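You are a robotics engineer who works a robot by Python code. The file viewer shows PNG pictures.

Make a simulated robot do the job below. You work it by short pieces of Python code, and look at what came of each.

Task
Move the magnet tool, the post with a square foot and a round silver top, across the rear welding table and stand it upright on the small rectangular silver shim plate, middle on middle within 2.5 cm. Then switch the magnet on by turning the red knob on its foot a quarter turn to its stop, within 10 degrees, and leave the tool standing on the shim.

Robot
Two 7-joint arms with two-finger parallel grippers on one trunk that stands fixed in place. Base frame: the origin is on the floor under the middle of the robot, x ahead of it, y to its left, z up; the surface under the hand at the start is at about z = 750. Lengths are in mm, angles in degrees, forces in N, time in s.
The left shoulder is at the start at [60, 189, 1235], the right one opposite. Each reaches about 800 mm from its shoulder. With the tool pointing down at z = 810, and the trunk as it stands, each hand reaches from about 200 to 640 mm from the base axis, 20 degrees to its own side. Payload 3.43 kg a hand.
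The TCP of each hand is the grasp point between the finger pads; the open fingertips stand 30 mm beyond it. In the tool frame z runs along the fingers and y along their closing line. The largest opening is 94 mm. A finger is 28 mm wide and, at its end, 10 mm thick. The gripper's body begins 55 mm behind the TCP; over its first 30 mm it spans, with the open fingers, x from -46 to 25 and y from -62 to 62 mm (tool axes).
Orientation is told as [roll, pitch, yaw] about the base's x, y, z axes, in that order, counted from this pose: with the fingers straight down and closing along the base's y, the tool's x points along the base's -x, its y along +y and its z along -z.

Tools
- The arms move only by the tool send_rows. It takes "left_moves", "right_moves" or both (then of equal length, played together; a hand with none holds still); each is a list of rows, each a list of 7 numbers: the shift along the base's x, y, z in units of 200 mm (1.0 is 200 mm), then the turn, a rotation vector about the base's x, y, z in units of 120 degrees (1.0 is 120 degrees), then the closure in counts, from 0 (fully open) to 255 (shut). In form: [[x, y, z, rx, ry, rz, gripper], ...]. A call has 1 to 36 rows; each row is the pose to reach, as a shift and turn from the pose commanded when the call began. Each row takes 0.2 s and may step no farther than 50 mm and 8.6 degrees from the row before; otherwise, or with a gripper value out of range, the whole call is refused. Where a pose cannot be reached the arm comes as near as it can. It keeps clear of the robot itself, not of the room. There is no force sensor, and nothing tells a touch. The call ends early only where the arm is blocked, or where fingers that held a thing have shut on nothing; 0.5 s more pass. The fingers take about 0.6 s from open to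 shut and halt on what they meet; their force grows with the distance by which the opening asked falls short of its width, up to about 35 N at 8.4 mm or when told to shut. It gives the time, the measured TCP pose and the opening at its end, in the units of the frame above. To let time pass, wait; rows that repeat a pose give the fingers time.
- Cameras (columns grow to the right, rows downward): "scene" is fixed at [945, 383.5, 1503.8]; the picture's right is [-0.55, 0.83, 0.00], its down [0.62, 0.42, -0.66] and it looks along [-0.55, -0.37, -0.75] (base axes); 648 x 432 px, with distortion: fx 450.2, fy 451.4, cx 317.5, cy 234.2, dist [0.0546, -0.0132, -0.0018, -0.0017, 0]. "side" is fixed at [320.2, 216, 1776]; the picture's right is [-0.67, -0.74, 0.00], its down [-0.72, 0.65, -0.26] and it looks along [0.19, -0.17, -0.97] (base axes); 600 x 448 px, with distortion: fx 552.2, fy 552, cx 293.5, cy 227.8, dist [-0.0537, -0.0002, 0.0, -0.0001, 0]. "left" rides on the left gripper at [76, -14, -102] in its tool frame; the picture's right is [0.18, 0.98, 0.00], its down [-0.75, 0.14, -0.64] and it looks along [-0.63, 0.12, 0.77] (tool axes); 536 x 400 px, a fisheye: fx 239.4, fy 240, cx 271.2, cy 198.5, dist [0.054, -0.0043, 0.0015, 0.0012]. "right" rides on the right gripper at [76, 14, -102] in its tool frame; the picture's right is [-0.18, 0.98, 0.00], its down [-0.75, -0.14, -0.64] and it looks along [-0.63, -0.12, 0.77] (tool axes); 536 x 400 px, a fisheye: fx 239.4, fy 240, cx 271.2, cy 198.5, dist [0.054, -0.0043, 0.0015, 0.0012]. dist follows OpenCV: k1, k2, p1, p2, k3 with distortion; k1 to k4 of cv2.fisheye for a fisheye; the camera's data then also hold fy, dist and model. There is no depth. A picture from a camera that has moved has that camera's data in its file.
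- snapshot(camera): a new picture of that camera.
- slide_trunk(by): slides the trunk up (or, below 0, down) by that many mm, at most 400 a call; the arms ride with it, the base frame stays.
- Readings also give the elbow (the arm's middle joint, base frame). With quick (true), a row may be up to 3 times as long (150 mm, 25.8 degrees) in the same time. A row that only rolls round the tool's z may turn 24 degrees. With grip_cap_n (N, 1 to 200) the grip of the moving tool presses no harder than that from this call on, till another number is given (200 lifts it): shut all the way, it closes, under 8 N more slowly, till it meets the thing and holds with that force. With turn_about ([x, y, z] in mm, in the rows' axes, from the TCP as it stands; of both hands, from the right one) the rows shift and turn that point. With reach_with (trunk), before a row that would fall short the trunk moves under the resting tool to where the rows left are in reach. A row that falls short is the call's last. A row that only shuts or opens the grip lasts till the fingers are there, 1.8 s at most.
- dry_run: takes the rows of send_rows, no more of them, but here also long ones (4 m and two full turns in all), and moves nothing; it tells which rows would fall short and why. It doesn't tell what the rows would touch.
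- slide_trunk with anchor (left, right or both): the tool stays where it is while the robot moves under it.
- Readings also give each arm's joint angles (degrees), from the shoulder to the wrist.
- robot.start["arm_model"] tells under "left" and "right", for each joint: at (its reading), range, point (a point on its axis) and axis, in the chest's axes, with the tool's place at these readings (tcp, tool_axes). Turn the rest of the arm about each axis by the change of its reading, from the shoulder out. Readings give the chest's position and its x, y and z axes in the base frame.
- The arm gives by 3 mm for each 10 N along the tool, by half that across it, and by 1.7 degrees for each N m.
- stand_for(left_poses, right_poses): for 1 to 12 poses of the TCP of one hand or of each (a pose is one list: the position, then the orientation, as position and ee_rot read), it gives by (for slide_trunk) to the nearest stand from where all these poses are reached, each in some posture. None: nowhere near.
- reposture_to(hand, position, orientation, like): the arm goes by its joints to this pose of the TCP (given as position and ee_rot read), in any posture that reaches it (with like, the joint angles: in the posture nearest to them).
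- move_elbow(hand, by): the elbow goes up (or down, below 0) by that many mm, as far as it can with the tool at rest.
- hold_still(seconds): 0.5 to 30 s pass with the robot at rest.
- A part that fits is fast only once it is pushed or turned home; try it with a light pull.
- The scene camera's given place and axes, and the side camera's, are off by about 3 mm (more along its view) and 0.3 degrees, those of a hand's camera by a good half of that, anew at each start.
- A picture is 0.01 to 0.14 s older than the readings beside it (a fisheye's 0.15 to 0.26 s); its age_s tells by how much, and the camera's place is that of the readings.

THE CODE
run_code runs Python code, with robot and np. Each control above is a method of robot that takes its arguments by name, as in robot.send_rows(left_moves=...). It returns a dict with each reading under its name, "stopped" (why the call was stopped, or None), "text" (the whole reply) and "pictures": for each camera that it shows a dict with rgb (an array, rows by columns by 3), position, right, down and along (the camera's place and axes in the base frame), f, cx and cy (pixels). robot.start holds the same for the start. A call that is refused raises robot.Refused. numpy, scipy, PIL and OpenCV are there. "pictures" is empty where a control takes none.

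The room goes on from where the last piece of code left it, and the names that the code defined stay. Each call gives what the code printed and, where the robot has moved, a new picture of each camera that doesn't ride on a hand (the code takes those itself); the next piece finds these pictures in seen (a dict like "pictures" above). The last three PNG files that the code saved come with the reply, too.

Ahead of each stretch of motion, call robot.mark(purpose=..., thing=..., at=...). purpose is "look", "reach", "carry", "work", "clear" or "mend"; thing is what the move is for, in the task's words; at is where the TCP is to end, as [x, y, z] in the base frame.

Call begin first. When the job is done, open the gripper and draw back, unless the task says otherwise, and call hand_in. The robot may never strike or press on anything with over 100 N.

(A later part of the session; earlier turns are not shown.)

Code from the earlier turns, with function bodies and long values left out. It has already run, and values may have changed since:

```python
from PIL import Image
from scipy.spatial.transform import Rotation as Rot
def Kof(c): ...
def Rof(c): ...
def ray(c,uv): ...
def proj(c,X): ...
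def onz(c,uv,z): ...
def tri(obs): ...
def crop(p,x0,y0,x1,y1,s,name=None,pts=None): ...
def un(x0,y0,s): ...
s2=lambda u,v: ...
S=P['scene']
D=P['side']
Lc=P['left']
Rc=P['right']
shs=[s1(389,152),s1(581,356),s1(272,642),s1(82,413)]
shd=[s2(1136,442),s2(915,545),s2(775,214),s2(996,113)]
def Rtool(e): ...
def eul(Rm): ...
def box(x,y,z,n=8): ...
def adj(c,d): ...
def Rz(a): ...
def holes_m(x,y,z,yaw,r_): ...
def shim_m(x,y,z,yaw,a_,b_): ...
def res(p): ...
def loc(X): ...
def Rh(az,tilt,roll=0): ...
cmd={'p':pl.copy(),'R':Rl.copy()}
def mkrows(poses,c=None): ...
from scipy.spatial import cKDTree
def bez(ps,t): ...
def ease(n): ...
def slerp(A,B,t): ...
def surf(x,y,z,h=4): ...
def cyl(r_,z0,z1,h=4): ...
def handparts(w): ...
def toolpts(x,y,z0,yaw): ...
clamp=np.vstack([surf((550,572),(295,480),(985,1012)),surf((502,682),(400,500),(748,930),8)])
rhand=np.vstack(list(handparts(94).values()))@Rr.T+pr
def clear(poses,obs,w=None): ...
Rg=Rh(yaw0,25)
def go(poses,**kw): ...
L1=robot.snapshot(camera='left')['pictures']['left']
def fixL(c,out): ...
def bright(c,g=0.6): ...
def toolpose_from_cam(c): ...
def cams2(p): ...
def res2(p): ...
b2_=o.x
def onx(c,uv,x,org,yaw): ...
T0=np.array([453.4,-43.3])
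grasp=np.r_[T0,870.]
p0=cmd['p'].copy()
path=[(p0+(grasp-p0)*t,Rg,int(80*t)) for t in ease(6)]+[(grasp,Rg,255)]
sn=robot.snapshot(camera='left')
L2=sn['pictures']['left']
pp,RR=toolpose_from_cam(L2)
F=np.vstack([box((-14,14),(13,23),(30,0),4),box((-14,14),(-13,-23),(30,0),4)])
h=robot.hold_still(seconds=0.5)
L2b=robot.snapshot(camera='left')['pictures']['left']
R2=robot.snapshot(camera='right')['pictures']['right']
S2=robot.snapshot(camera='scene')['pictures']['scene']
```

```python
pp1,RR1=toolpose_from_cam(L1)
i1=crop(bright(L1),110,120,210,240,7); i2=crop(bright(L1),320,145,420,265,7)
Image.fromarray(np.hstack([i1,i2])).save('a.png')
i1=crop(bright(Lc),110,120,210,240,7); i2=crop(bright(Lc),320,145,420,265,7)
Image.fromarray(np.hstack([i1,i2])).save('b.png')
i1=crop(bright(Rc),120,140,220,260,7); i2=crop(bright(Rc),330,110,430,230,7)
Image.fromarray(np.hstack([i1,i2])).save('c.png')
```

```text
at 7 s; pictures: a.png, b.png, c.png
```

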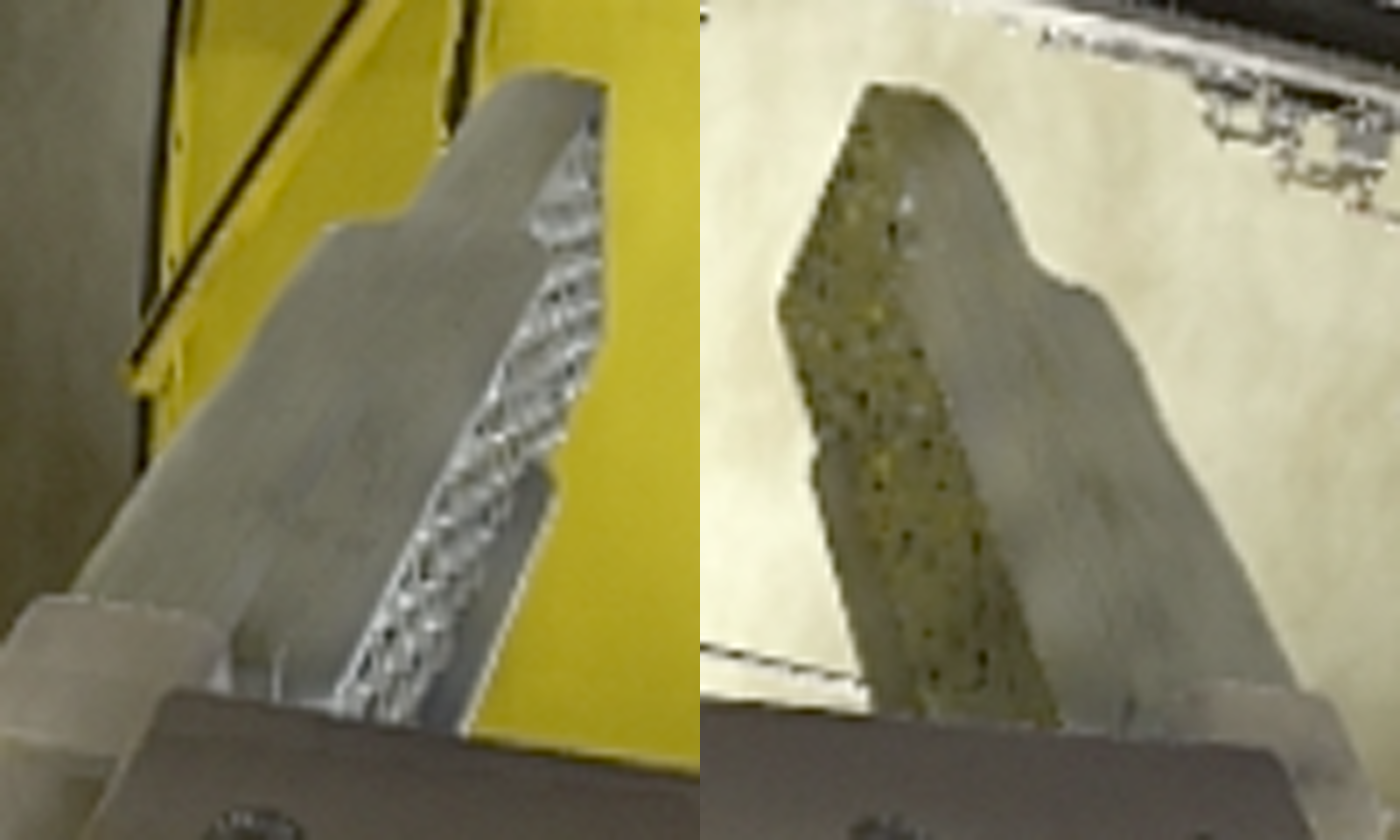

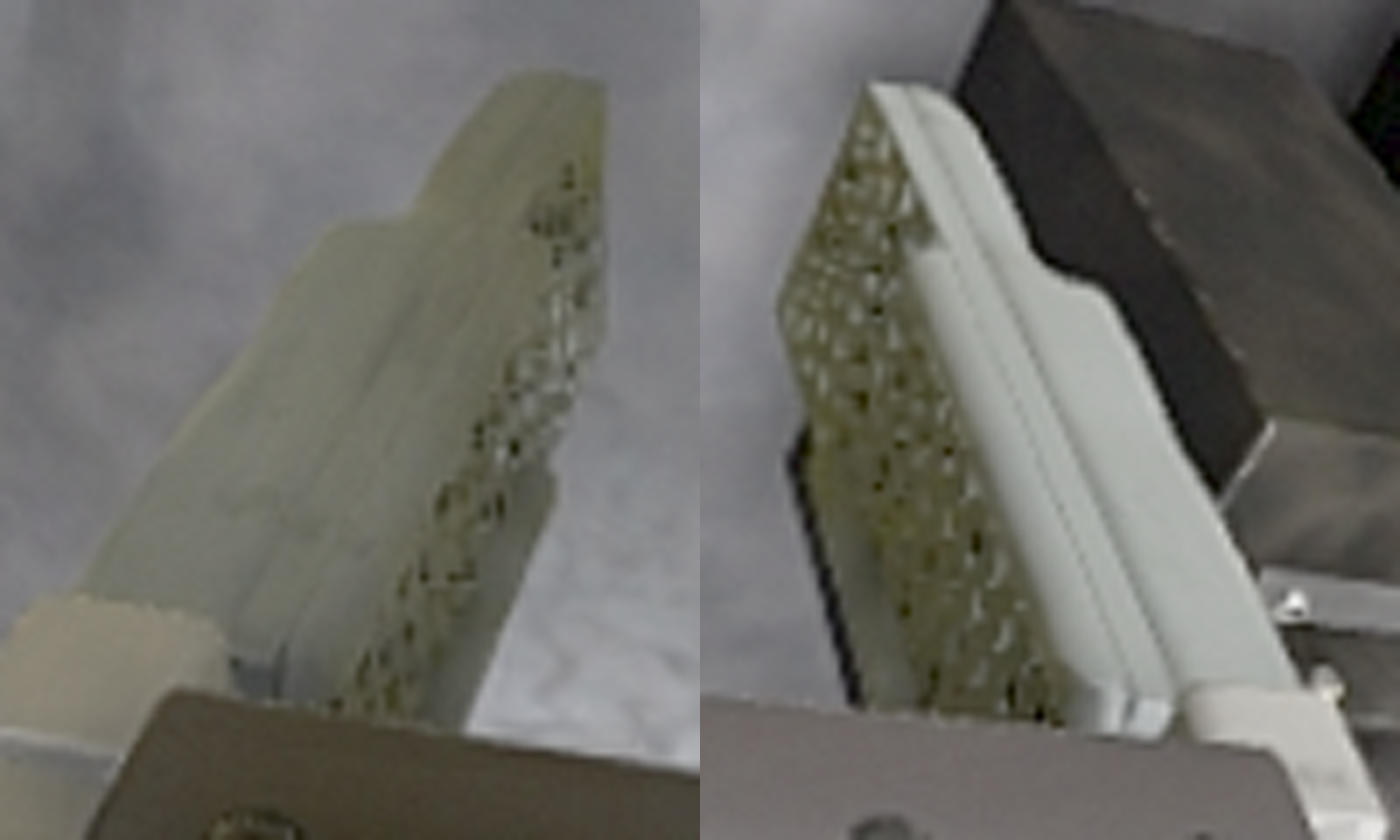

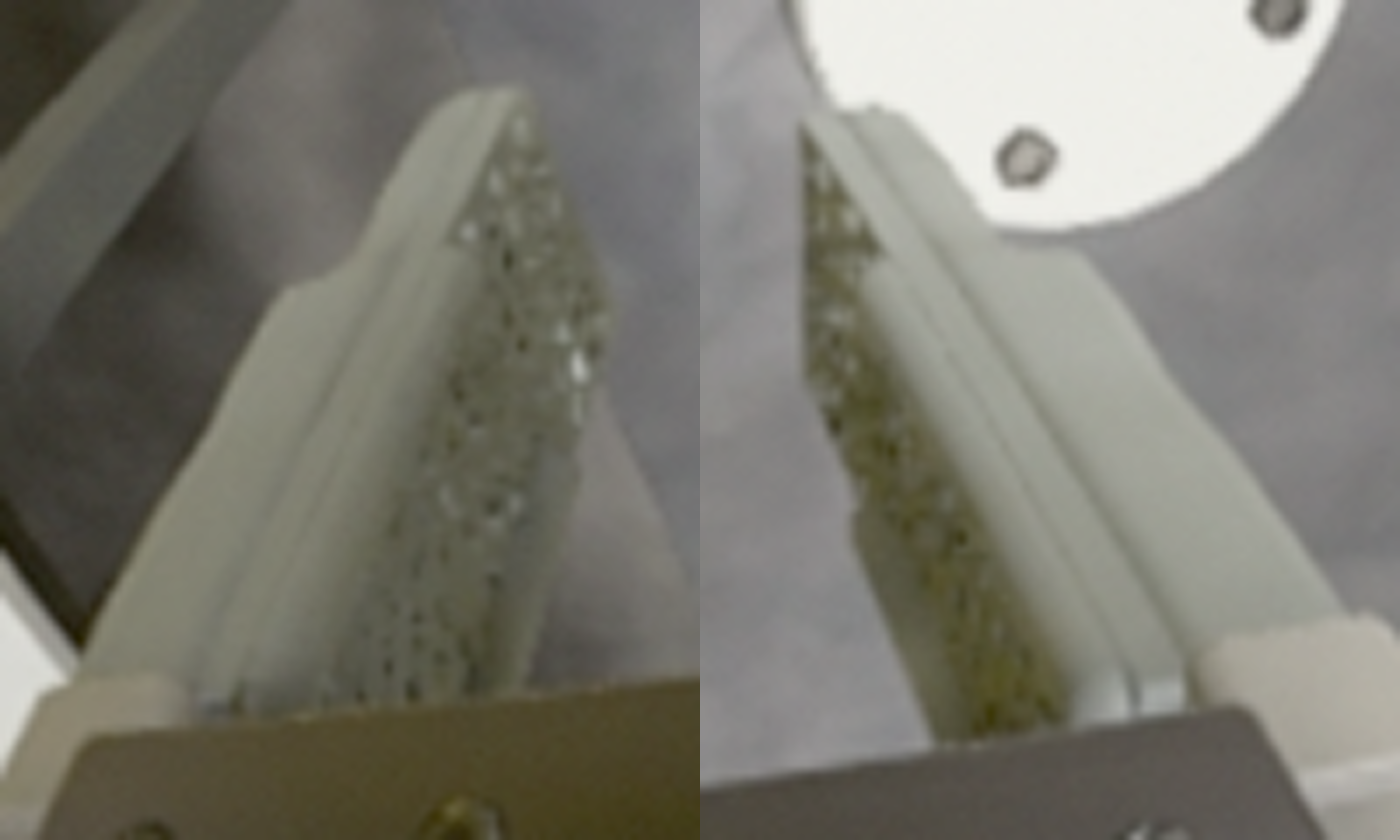

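```python
SH=np.array([656.,287.7]); A=20.
place=np.r_[SH,870+3.5]; Rp=Rh(A,25)
robot.mark(purpose='carry',thing='magnet tool',at=list(map(float,place)))
up=grasp+[4,10,26]
path=[(bez([grasp,grasp+[0,0,20],up],t),Rg,255) for t in ease(4)]
o3=go(path)
L3=robot.snapshot(camera='left')['pictures']['left']
print(toolpose_from_cam(L3)[0],up)
Image.fromarray(np.hstack([crop(bright(L2b),190,0,400,260,3),crop(bright(L3),190,0,400,260,3)])).save('a.png')
```

```text
clock: 8.6
left_position: [457.6, -33.5, 895.2]
left_ee_rot: [0.0, -64.9, -18.1]
left_grip_width: 34.0
left_joint angles: [-36.9, 39.7, 77.1, 60.7, 19.2, -62.8, -0.9]
left_elbow: [242.0, 50.3, 1250.8]
right_position: [464.6, -139.3, 1036.7]
right_ee_rot: [-0.1, 0.2, 0.0]
right_grip_width: 94.1
right_joint angles: [-7.1, 27.0, 25.2, 92.2, 0.0, 35.6, 7.1]
right_elbow: [274.2, -160.2, 1441.6]
left joints allow a turn about the tool's z of: [170.0, -170.0]
trunk travel left (down, up): [-804.0, 186.0]
chest position: [4.6, -0.1, 1231.6]
chest axes: [[1.0, 0.0, -0.0034], [0.0, 1.0, 0.0006], [0.0034, -0.0006, 1.0]]
stopped None pos err [ 0.2 -0.2 -0.8] rot err [0.  0.1 0.1]
[457.1 -34.8 894.2] [457.4 -33.3 896. ]
at 9 s; pictures: scene, side, a.png
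```

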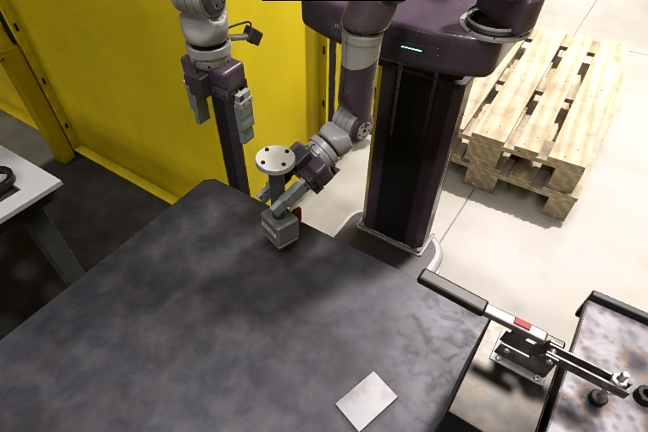

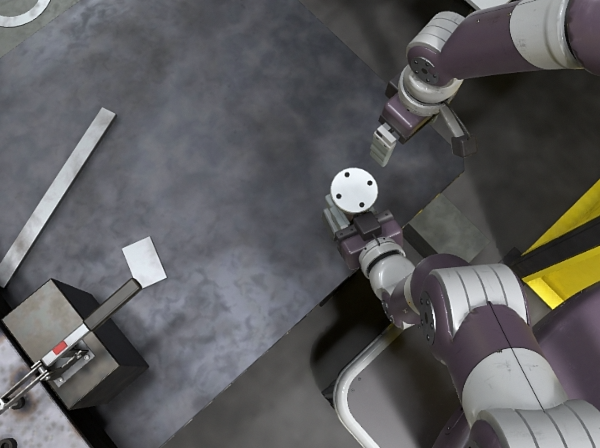

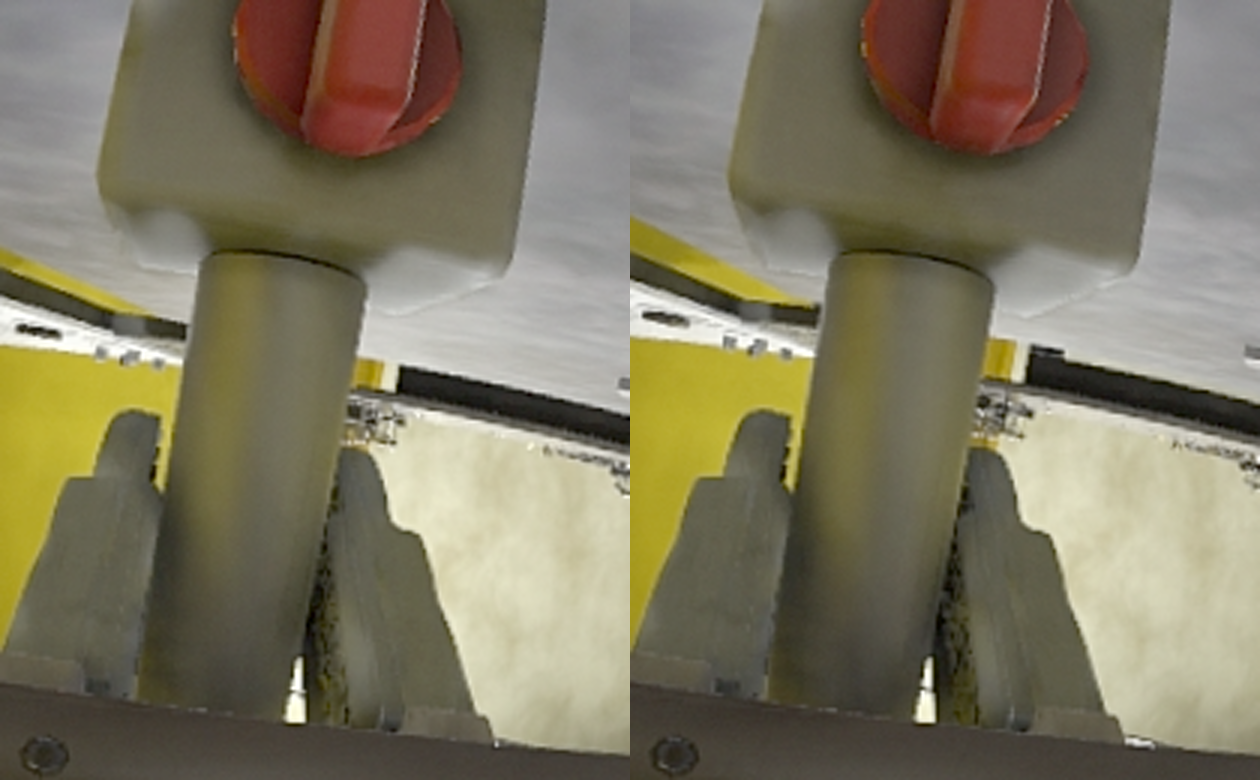

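```python
def Rx(a): return Rot.from_euler('x',a,degrees=True).as_matrix()
def knobpose(K,Az,th,beta,gam,zoff=-4,back=0,gap=2.5):
    # K: point on the tool's axis at the knob's height; th>0 clockwise seen from the hand
    Rf=Rh(0,beta); tip=np.array([-34-gap-14*np.sin(np.radians(beta))-back,0,zoff])
    piv=np.array([-46.,0,0]); G=Rz(-gam)
    tip=piv+G@(tip-piv); Rf=G@Rf
    W=Rz(Az)@Rx(th); Rm=W@Rf
    return K+W@tip-30*Rm[:,2],Rm
K=np.r_[SH,790.5]
hover=place+[0,0,12]
carry=[(bez([up,up+[60,70,4],hover+[-10,-40,22],hover],t),slerp(Rg,Rp,min(1,t*1.1)),255) for t in ease(16)]
clear(carry,{'clamp':clamp,'rhand':rhand})
Tc=cKDTree(clamp); Tr=cKDTree(rhand)
print([(round(Tc.query(toolpts(p[0],p[1],p[2]-118.5,0))[0].min()),round(Tr.query(toolpts(p[0],p[1],p[2]-118.5,0))[0].min())) for p,_,_ in carry])
for sg in (1,-1):
    kp=[knobpose(K,A,sg*t,30-15*(t/90)**2,sg*14*np.sin(np.radians(t)),-4+3*t/90)+(212,) for t in np.linspace(0,90,7)]
    clear(kp,{'clamp':clamp})
    print(robot.dry_run(left_moves=mkrows(carry+kp))['text'])
```

```text
[459.1 -31.2 896.1] {'clamp': 297, 'rhand': 70} table {'fingers': 123, 'body': 149, 'cam': 99}
[464.5 -24.7 896.5] {'clamp': 290, 'rhand': 72} table {'fingers': 123, 'body': 149, 'cam': 99}
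[473.9 -12.8 897.1] {'clamp': 276, 'rhand': 77} table {'fingers': 124, 'body': 150, 'cam': 100}
[487.6   5.5 897.9] {'clamp': 257, 'rhand': 81} table {'fingers': 125, 'body': 150, 'cam': 101}
[505.5  30.8 898.8] {'clamp': 229, 'rhand': 93} table {'fingers': 125, 'body': 151, 'cam': 102}
[527.1  62.6 899.7] {'clamp': 196, 'rhand': 114} table {'fingers': 126, 'body': 152, 'cam': 103}
[551.   99.4 900.4] {'clamp': 158, 'rhand': 143} table {'fingers': 127, 'body': 153, 'cam': 103}
[575.4 138.4 900.5] {'clamp': 120, 'rhand': 169} table {'fingers': 127, 'body': 153, 'cam': 103}
[598.5 176.7 899.9] {'clamp': 86, 'rhand': 191} table {'fingers': 127, 'body': 152, 'cam': 103}
[618.3 211.  898.4] {'clamp': 59, 'rhand': 205} table {'fingers': 125, 'body': 151, 'cam': 101}
[633.8 239.1 896.2] {'clamp': 40, 'rhand': 217} table {'fingers': 123, 'body': 149, 'cam': 99}
[644.6 260.1 893.4] {'clamp': 30, 'rhand': 226} table {'fingers': 120, 'body': 146, 'cam': 96}
[651.1 274.1 890.5] {'clamp': 28, 'rhand': 232} table {'fingers': 117, 'body': 143, 'cam': 93}
[654.4 282.4 887.9] {'clamp': 27, 'rhand': 241} table {'fingers': 115, 'body': 140, 'cam': 91}
[655.7 286.5 886.1] {'clamp': 25, 'rhand': 245} table {'fingers': 113, 'body': 139, 'cam': 89}
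[656.  287.7 885.5] {'clamp': 25, 'rhand': 246} table {'fingers': 112, 'body': 138, 'cam': 88}
[(303, 22), (295, 27), (281, 37), (260, 54), (232, 81), (197, 117), (160, 160), (121, 205), (85, 248), (60, 288), (47, 320), (45, 344), (46, 359), (47, 368), (48, 373), (49, 374)]
[590.7 263.9 801.5] {'clamp': 104} table {'fingers': 26, 'body': 59, 'cam': 18}
[591.2 262.5 801.8] {'clamp': 109} table {'fingers': 23, 'body': 48, 'cam': 16}
[591.9 261.  801.7] {'clamp': 107} table {'fingers': 21, 'body': 38, 'cam': 15}
[592.6 259.6 801. ] {'clamp': 106} table {'fingers': 20, 'body': 30, 'cam': 19}
[593.2 258.4 799.7] {'clamp': 107} table {'fingers': 20, 'body': 23, 'cam': 26}
[593.7 257.7 798. ] {'clamp': 109} table {'fingers': 22, 'body': 19, 'cam': 36}
[594.  257.9 796.1] {'clamp': 112} table {'fingers': 23, 'body': 15, 'cam': 47}
every row is in reach
[590.7 263.9 801.5] {'clamp': 104} table {'fingers': 26, 'body': 59, 'cam': 18}
[590.2 265.3 801.8] {'clamp': 96} table {'fingers': 23, 'body': 48, 'cam': 22}
[589.7 266.9 801.7] {'clamp': 91} table {'fingers': 21, 'body': 38, 'cam': 31}
[589.3 268.5 801. ] {'clamp': 90} table {'fingers': 20, 'body': 30, 'cam': 42}
[589.  269.8 799.7] {'clamp': 87} table {'fingers': 20, 'body': 23, 'cam': 53}
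[589.  270.6 798. ] {'clamp': 86} table {'fingers': 22, 'body': 19, 'cam': 65}
[589.4 270.7 796.1] {'clamp': 87} table {'fingers': 23, 'body': 15, 'cam': 77}
every row is in reach
at 9 s; pictures: scene, side
```

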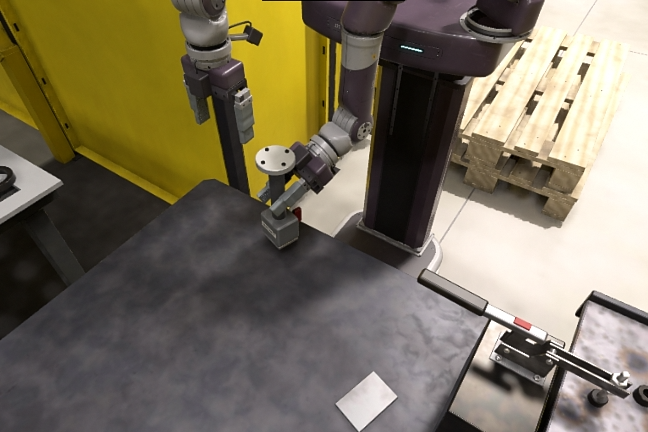

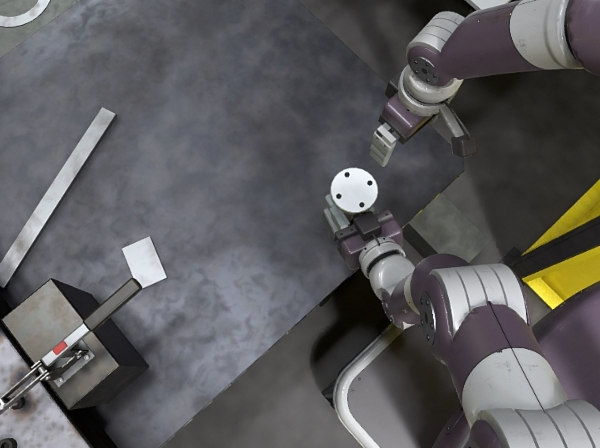

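```python
A=25.; Rp=Rh(A,25)
carry=[(bez([up,up+[60,70,4],hover+[-10,-40,20],hover],t),slerp(Rg,Rp,min(1,t*1.05)),255) for t in ease(16)]
dr=robot.dry_run(left_moves=mkrows(carry))['text']; print(dr)
if 'every row' in dr:
    o4=go(carry)
    L4=robot.snapshot(camera='left')['pictures']['left']; R4=robot.snapshot(camera='right')['pictures']['right']; S4=robot.snapshot(camera='scene')['pictures']['scene']
    print(toolpose_from_cam(L4)[0],hover)
    crop(bright(L4),0,0,536,400,2,'a.png'); crop(bright(R4),400,70,536,210,6,'b.png'); crop(bright(S4),310,280,470,432,6,'c.png')
```

```text
every row is in reach
clock: 12.8
left_position: [656.5, 287.7, 886.5]
left_ee_rot: [0.1, -64.8, 25.0]
left_grip_width: 34.0
left_joint angles: [2.6, 64.6, 49.2, 40.2, 31.3, -41.7, -14.5]
left_elbow: [332.8, 202.3, 1203.3]
right_position: [465.2, -137.1, 1035.2]
right_ee_rot: [-0.2, 0.2, 0.0]
right_grip_width: 94.1
right_joint angles: [-7.2, 26.8, 25.3, 92.4, 0.0, 35.4, 7.1]
right_elbow: [274.9, -163.9, 1443.6]
left joints allow a turn about the tool's z of: [160.0, -200.0]
trunk travel left (down, up): [-804.0, 186.0]
chest position: [4.5, -0.1, 1230.6]
chest axes: [[1.0, 0.0, -0.0047], [0.0, 1.0, -0.0012], [0.0047, 0.0012, 1.0]]
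stopped None pos err [0.5 0.  1. ] rot err [-0.   0.2  0.1]
[655.6 287.1 886.5] [656.  287.7 885.5]
at 13 s; pictures: scene, side, a.png, b.png, c.png
```

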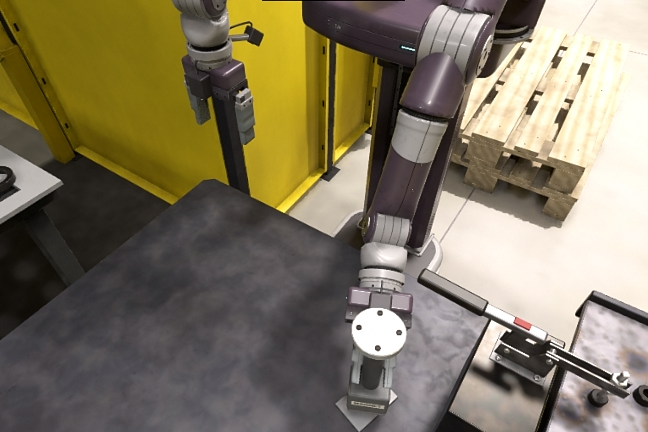

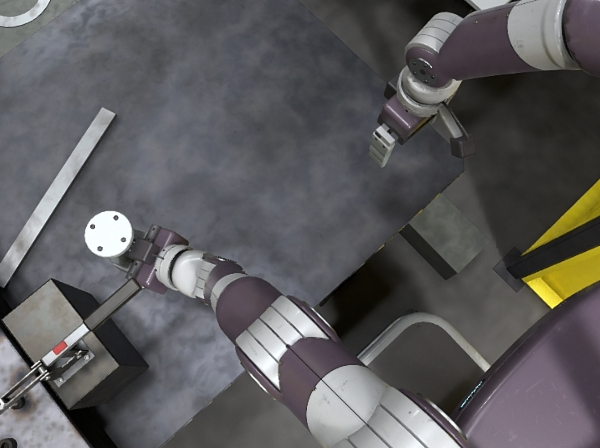

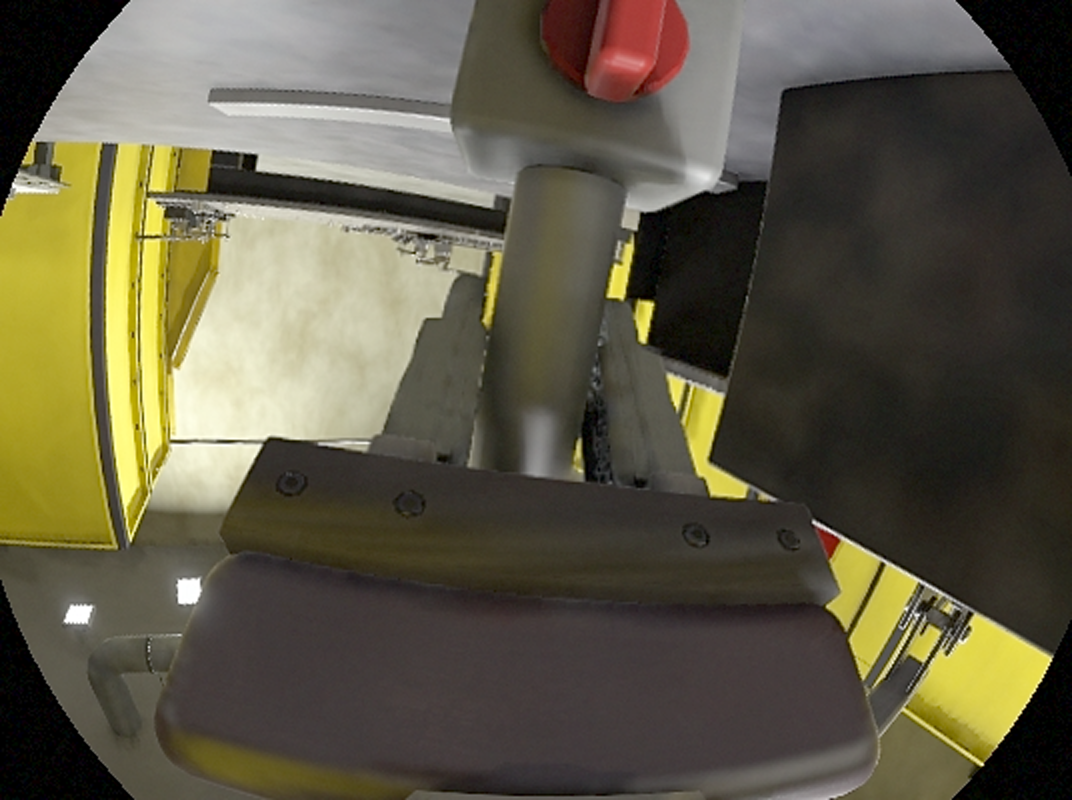

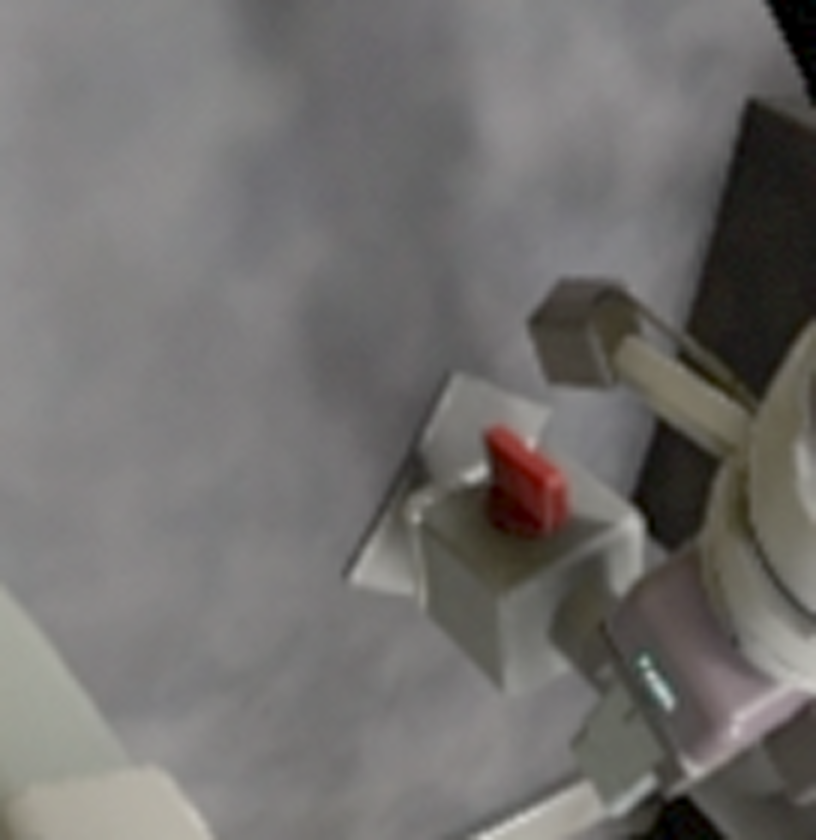

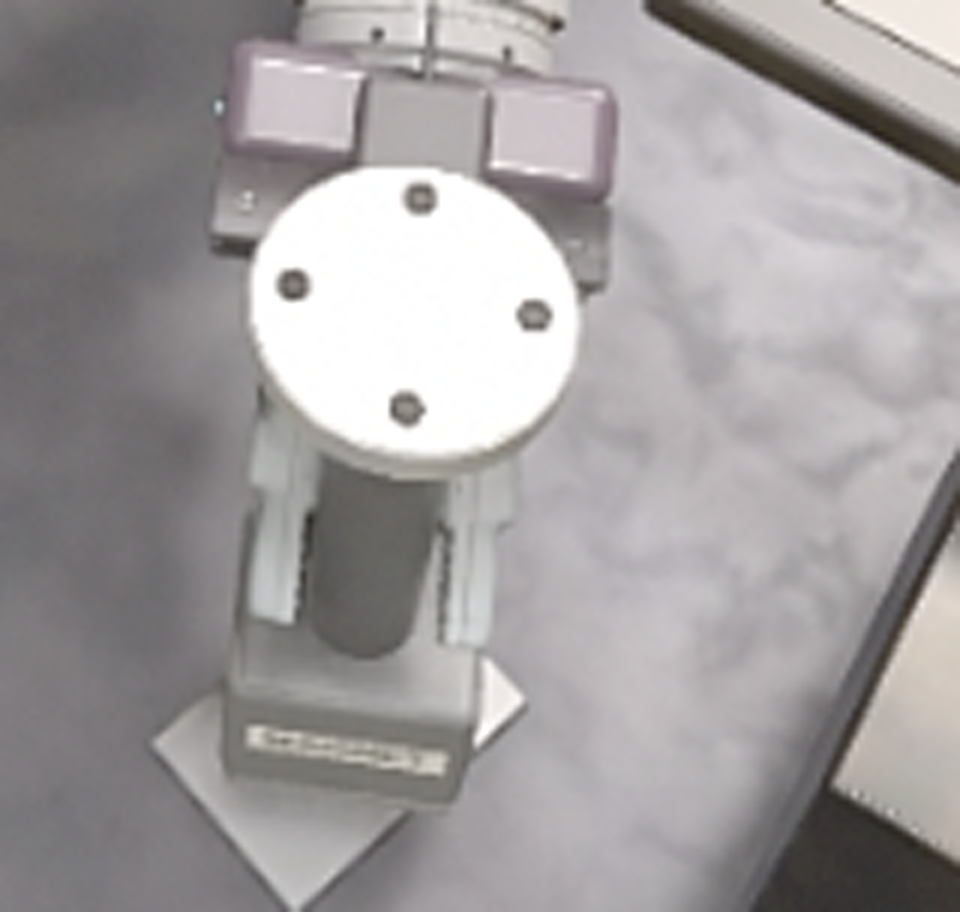

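```python
def fixS(c): return adj(c,b2_[11:17])
def fixD(c): return adj(c,b2_[17:23])
def fixR(c): return adj(c,b2_[29:35])
def darkc(c,uv,r_=4):
    g=c['rgb'].astype(float).mean(2)
    for _ in range(4):
        u,v=int(round(uv[0])),int(round(uv[1])); w=g[v-r_:v+r_+1,u-r_:u+r_+1]
        yy,xx=np.mgrid[v-r_:v+r_+1,u-r_:u+r_+1]; w=np.clip(np.percentile(w,80)*.8-w,0,None)*(np.hypot(xx-uv[0],yy-uv[1])<=r_)
        uv=((w*xx).sum()/w.sum(),(w*yy).sum()/w.sum())
    return np.array(uv)
def topfit(Sx,Dx,guess):
    Sx,Dx=fixS(Sx),fixD(Dx); H=holes_m(*guess,25.8)
    X=np.array([tri([(c,darkc(c,proj(c,h_)[0])) for c in (Sx,Dx)])[0] for h_ in H])
    d=X[3]-X[1]; e=X[2]-X[0]
    return X.mean(0),(np.degrees(np.arctan2(d[1],d[0]))+np.degrees(np.arctan2(-e[0],e[1])))/2,X[:,2]
print('start',topfit(S,D,(453.2,-43.2,963.3,-18.3)))
print('now',topfit(seen['scene'],seen['side'],(656,287.7,978,25)))
print('shim',np.mean([tri([(fixS(S),shs[i]),(fixD(D),shd[i])])[0] for i in range(4)],0))
ft=box((-25,25),(-30,30),(0,61.5))@Rz(25).T+[656,287.7,766.5]
crop(bright(fixS(S4)),325,352,405,432,10,'a.png',np.vstack([ft,shim_m(*b2_[5:11])]))
crop(bright(fixR(R4)),440,115,520,195,10,'b.png',np.vstack([ft,shim_m(*b2_[5:11])]))
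```

```text
start (array([453. , -43.2, 963.6]), np.float64(-18.25509295917096), array([964. , 963.7, 963.2, 963.3]))
now (array([653.8, 284.5, 978.5]), np.float64(25.210414972966333), array([978.5, 977.8, 978.6, 978.9]))
shim [655.4 287.4 753.8]
at 13 s; pictures: a.png, b.png
```

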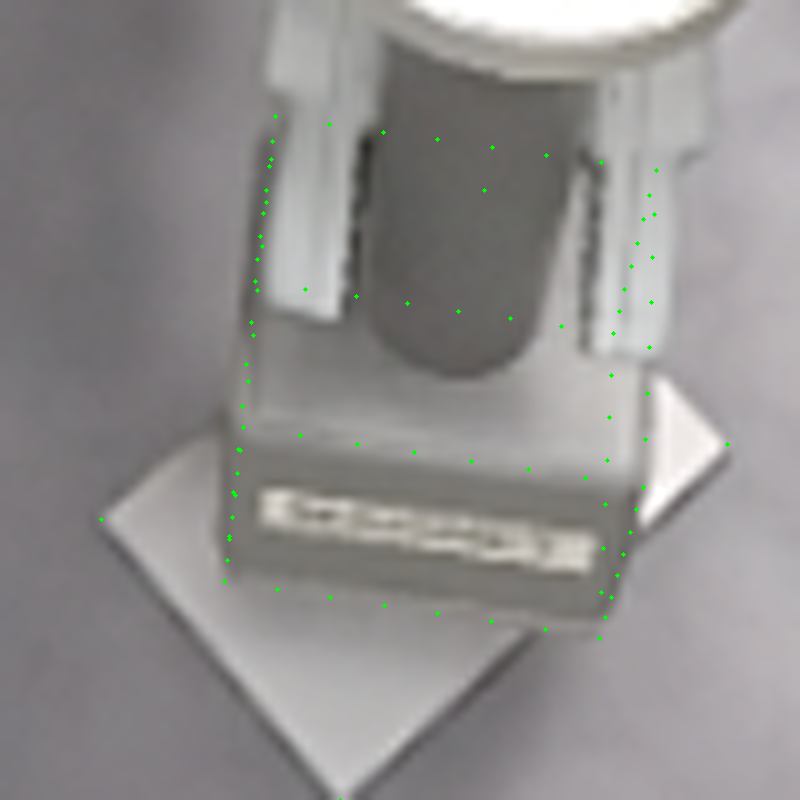

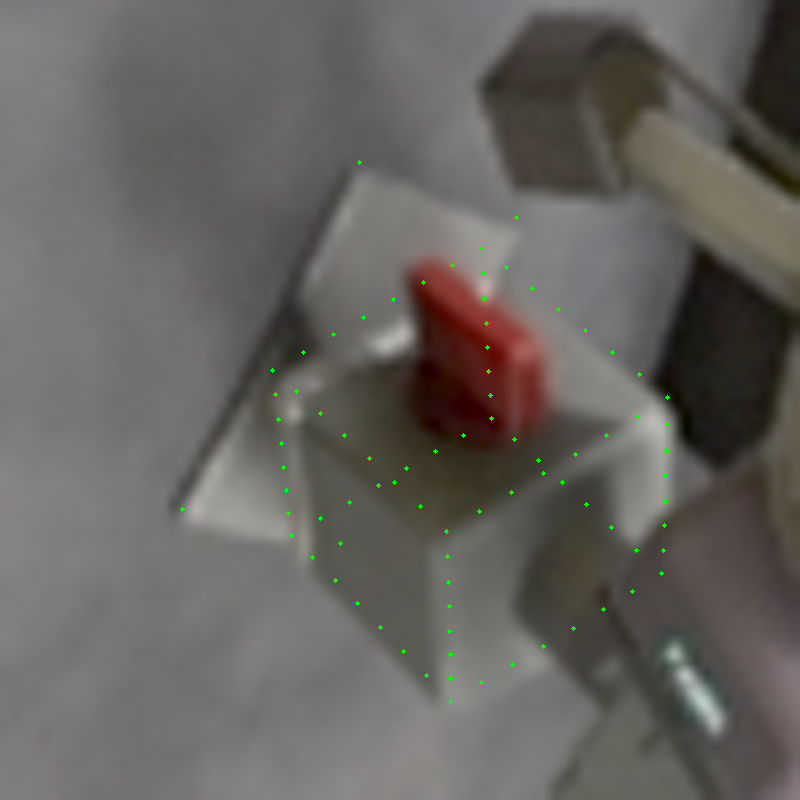

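```python
place=np.array([656.2,288.7,872.7]); p0=cmd['p'].copy()
o5=go([(p0+(place-p0)*t,Rp,255) for t in ease(5)])
tf=topfit(o5['pictures']['scene'],o5['pictures']['side'],(654,286,967,25)); print('down',tf)
L5=robot.snapshot(camera='left')['pictures']['left']
Image.fromarray(np.hstack([crop(bright(L4),190,0,400,260,3),crop(bright(L5),190,0,400,260,3)])).save('a.png')
if tf[0][2]<968.5:
    robot.mark(purpose='clear',thing='magnet tool',at=list(map(float,place)))
    o6=go([(place,Rp,115)])
    print('released',topfit(o6['pictures']['scene'],o6['pictures']['side'],(654,286,967,25)))
    L6=robot.snapshot(camera='left')['pictures']['left']; crop(bright(L6),0,0,536,400,2,'b.png')
```

```text
clock: 14.0
left_position: [658.0, 289.8, 877.5]
left_ee_rot: [0.0, -65.1, 24.7]
left_grip_width: 34.0
left_joint angles: [2.8, 67.8, 47.6, 38.2, 31.1, -41.5, -14.7]
left_elbow: [335.7, 199.1, 1196.6]
right_position: [465.0, -136.9, 1035.7]
right_ee_rot: [-0.2, 0.1, 0.1]
right_grip_width: 94.1
right_joint angles: [-7.1, 26.8, 25.3, 92.4, 0.0, 35.4, 7.1]
right_elbow: [274.9, -159.0, 1444.9]
left joints allow a turn about the tool's z of: [160.0, -200.0]
trunk travel left (down, up): [-804.0, 186.0]
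chest position: [5.4, 2.0, 1231.6]
chest axes: [[1.0, 0.0001, -0.0038], [-0.0001, 1.0, -0.0012], [0.0038, 0.0012, 1.0]]
stopped None pos err [1.8 1.1 4.8] rot err [ 0.  -0.1 -0.3]
Traceback (most recent call last):
  File "code19", line 4, in <module>
    tf=topfit(o5['pictures']['scene'],o5['pictures']['side'],(654,286,967,25)); print('down',tf)
              ~~~~~~~~~~~~~~^^^^^^^^^
KeyError: 'scene'
at 14 s; pictures: scene, side
```

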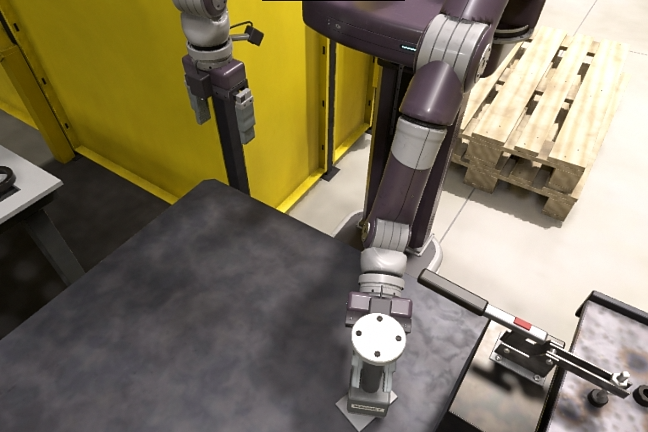

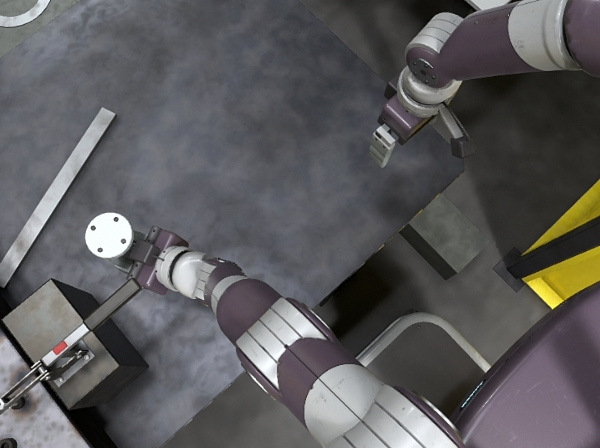

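```python
def snap(n): return robot.snapshot(camera=n)['pictures'][n]
tf=topfit(seen['scene'],seen['side'],(654,286,967,25)); print('down',tf)
L5=snap('left'); R5=snap('right'); print(toolpose_from_cam(L5)[0])
Image.fromarray(np.hstack([crop(bright(L4),190,0,400,260,3),crop(bright(L5),190,0,400,260,3)])).save('a.png')
Image.fromarray(np.hstack([crop(bright(seen['scene']),325,352,405,432,9),crop(bright(R5),440,115,520,195,9)])).save('b.png')
```

```text
down (array([656. , 286.4, 968.5]), np.float64(24.916993148449382), array([968.4, 968. , 968.7, 968.7]))
[656.5 289.4 877.3]
at 14 s; pictures: a.png, b.png
```

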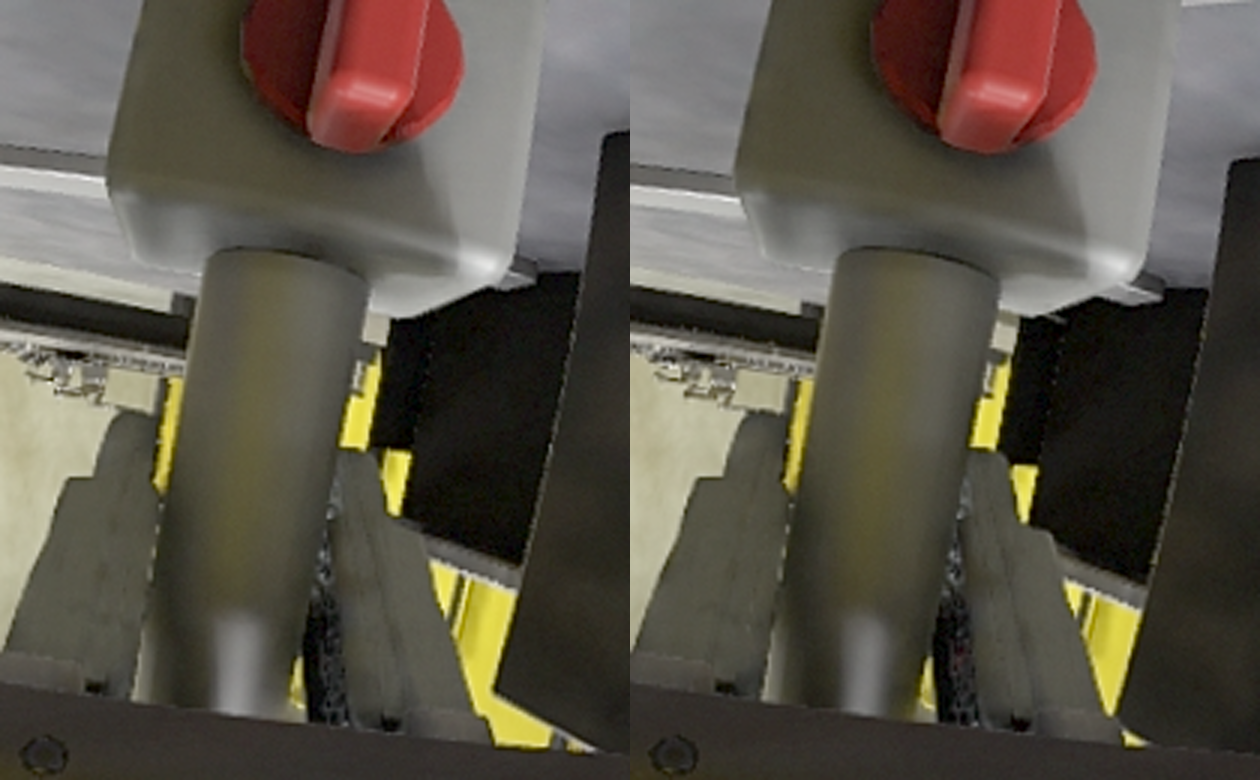

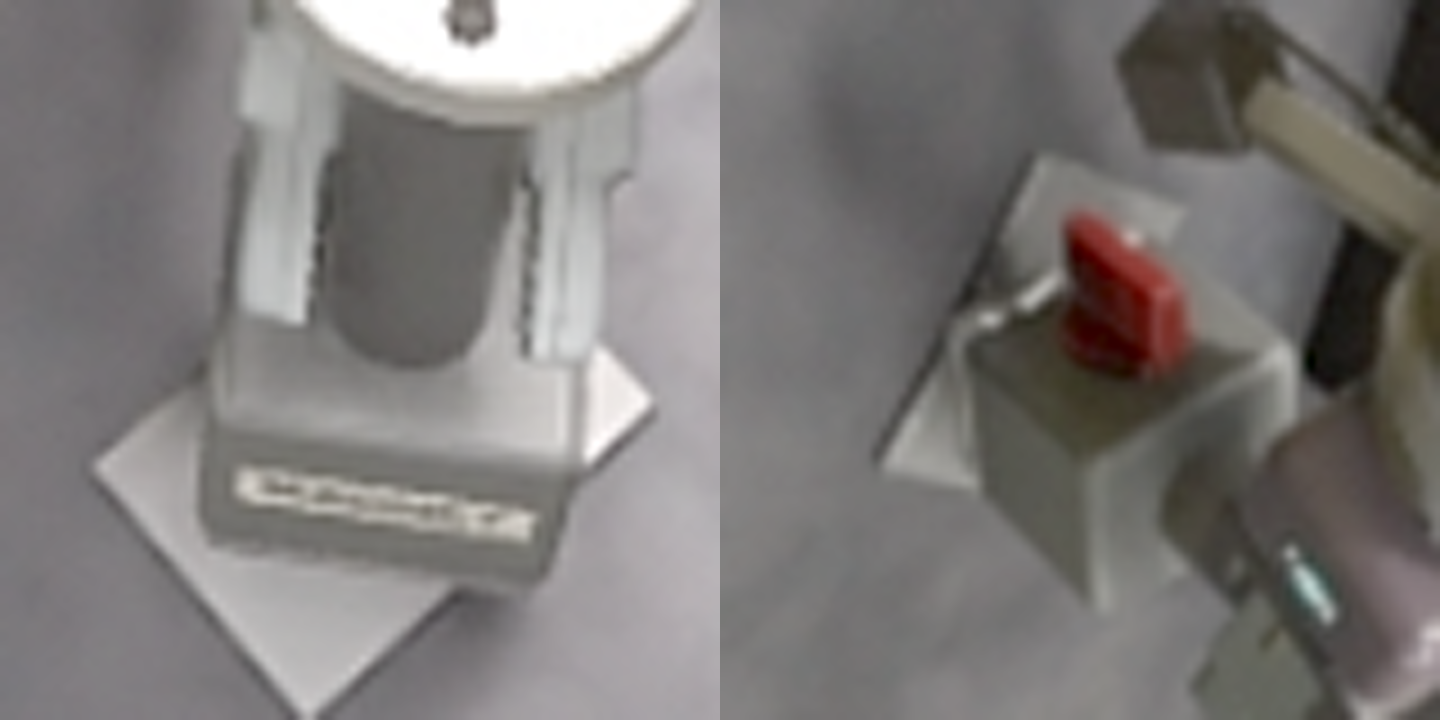

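```python
K=np.array([655.6,288.5,791.7]); dA=Rz(A)[:,0]
pk,Rk=knobpose(K,A,0,30,0,zoff=2,back=22)
ts=ease(11)
path=[(bez([place,place-75*dA+[0,0,10],pk-4*dA+[0,0,45],pk],t),slerp(Rp,Rk,t),int(115+55*np.clip((t-.45)/.5,0,1))) for t in ts]
clear(path,{'tool':toolpts(K[0],K[1],756.2,A),'clamp':clamp})
print(robot.dry_run(left_moves=mkrows([(place,Rp,115)]+path))['text'])
```

```text
[652.1 286.8 873.3] {'tool': 12, 'clamp': 37} table {'fingers': 100, 'body': 126, 'cam': 76}
[640.9 281.6 874.4] {'tool': 12, 'clamp': 39} table {'fingers': 101, 'body': 127, 'cam': 78}
[625.2 274.3 874.5] {'tool': 12, 'clamp': 44} table {'fingers': 101, 'body': 128, 'cam': 80}
[608.5 266.5 872. ] {'tool': 18, 'clamp': 51} table {'fingers': 98, 'body': 126, 'cam': 79}
[593.6 259.6 865.9] {'tool': 30, 'clamp': 60} table {'fingers': 92, 'body': 121, 'cam': 74}
[582.7 254.5 856. ] {'tool': 29, 'clamp': 71} table {'fingers': 82, 'body': 112, 'cam': 66}
[576.  251.4 843.5] {'tool': 23, 'clamp': 83} table {'fingers': 69, 'body': 100, 'cam': 56}
[573.  250.  830.4] {'tool': 19, 'clamp': 95} table {'fingers': 56, 'body': 87, 'cam': 44}
[572.3 249.6 819.1] {'tool': 14, 'clamp': 104} table {'fingers': 44, 'body': 77, 'cam': 34}
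[572.5 249.7 811.4] {'tool': 12, 'clamp': 109} table {'fingers': 36, 'body': 69, 'cam': 27}
[572.7 249.8 808.7] {'tool': 12, 'clamp': 111} table {'fingers': 34, 'body': 67, 'cam': 25}
every row is in reach
at 14 s; pictures: scene, side
```

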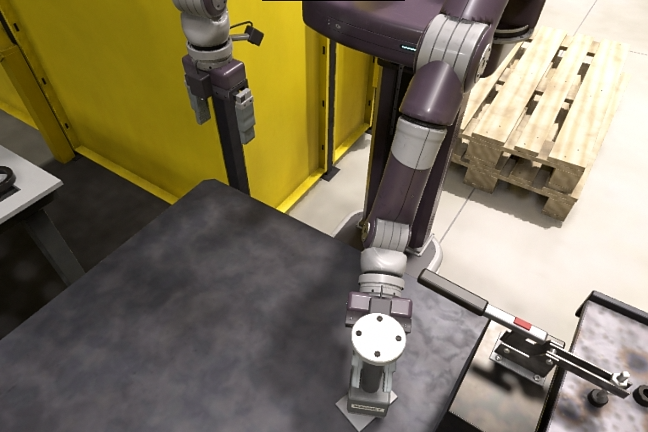

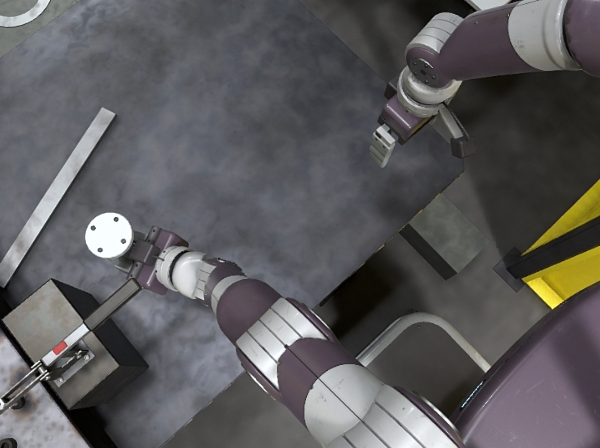

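```python
robot.mark(purpose='clear',thing='magnet tool',at=list(map(float,place)))
o6=go([(place,Rp,115)])
if o6['left_grip_width']>45:
    robot.mark(purpose='reach',thing='red knob',at=list(map(float,knobpose(K,A,0,30,0)[0])))
    o7=go(path)
    L7=snap('left');R7=snap('right');S7=snap('scene');D7=snap('side')
    print(toolpose_from_cam(L7)[0],pk, topfit(S7,D7,(656,287,968,25)))
    crop(bright(L7),0,0,536,400,2,'a.png'); crop(bright(R7),400,70,536,210,6,'b.png')
```

```text
clock: 15.4
left_position: [656.0, 289.6, 872.5]
left_ee_rot: [0.0, -65.1, 24.8]
left_grip_width: 52.0
left_joint angles: [2.9, 69.0, 47.0, 37.5, 31.1, -41.3, -14.7]
left_elbow: [333.8, 203.2, 1186.3]
right_position: [464.0, -137.8, 1036.4]
right_ee_rot: [-0.1, 0.1, 0.0]
right_grip_width: 94.1
right_joint angles: [-7.1, 27.1, 25.2, 92.1, 0.0, 35.6, 7.1]
right_elbow: [275.5, -162.0, 1443.3]
left joints allow a turn about the tool's z of: [160.0, -200.0]
trunk travel left (down, up): [-804.0, 186.0]
chest position: [3.0, 1.5, 1231.0]
chest axes: [[1.0, 0.0, -0.0023], [0.0, 1.0, -0.0003], [0.0023, 0.0003, 1.0]]
stopped None pos err [-0.2  0.9 -0.2] rot err [ 0.  -0.1 -0.2]
clock: 18.2
left_position: [573.9, 249.7, 806.9]
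left_ee_rot: [-0.3, -60.1, 25.1]
left_grip_width: 30.1
left_joint angles: [-2.3, 69.3, 56.1, 42.1, 31.5, -49.3, -7.3]
left_elbow: [317.7, 177.4, 1170.5]
right_position: [463.9, -138.0, 1036.7]
right_ee_rot: [-0.1, 0.1, 0.0]
right_grip_width: 94.1
right_joint angles: [-7.1, 27.1, 25.2, 92.0, 0.0, 35.6, 7.1]
right_elbow: [275.5, -162.0, 1443.3]
left joints allow a turn about the tool's z of: [170.0, -190.0]
trunk travel left (down, up): [-804.0, 186.0]
chest position: [2.7, 1.2, 1231.0]
chest axes: [[1.0, 0.0, -0.0021], [0.0, 1.0, -0.0001], [0.0021, 0.0001, 1.0]]
stopped None pos err [ 1.2 -0.1 -1.8] rot err [-0.1 -0.2 -0.2]
[572.4 250.5 808.9] [572.7 249.8 808.7] (array([656.7, 289.2, 967.8]), np.float64(25.071879947349455), array([967.9, 967.8, 967.6, 968. ]))
at 18 s; pictures: scene, side, a.png, b.png
```

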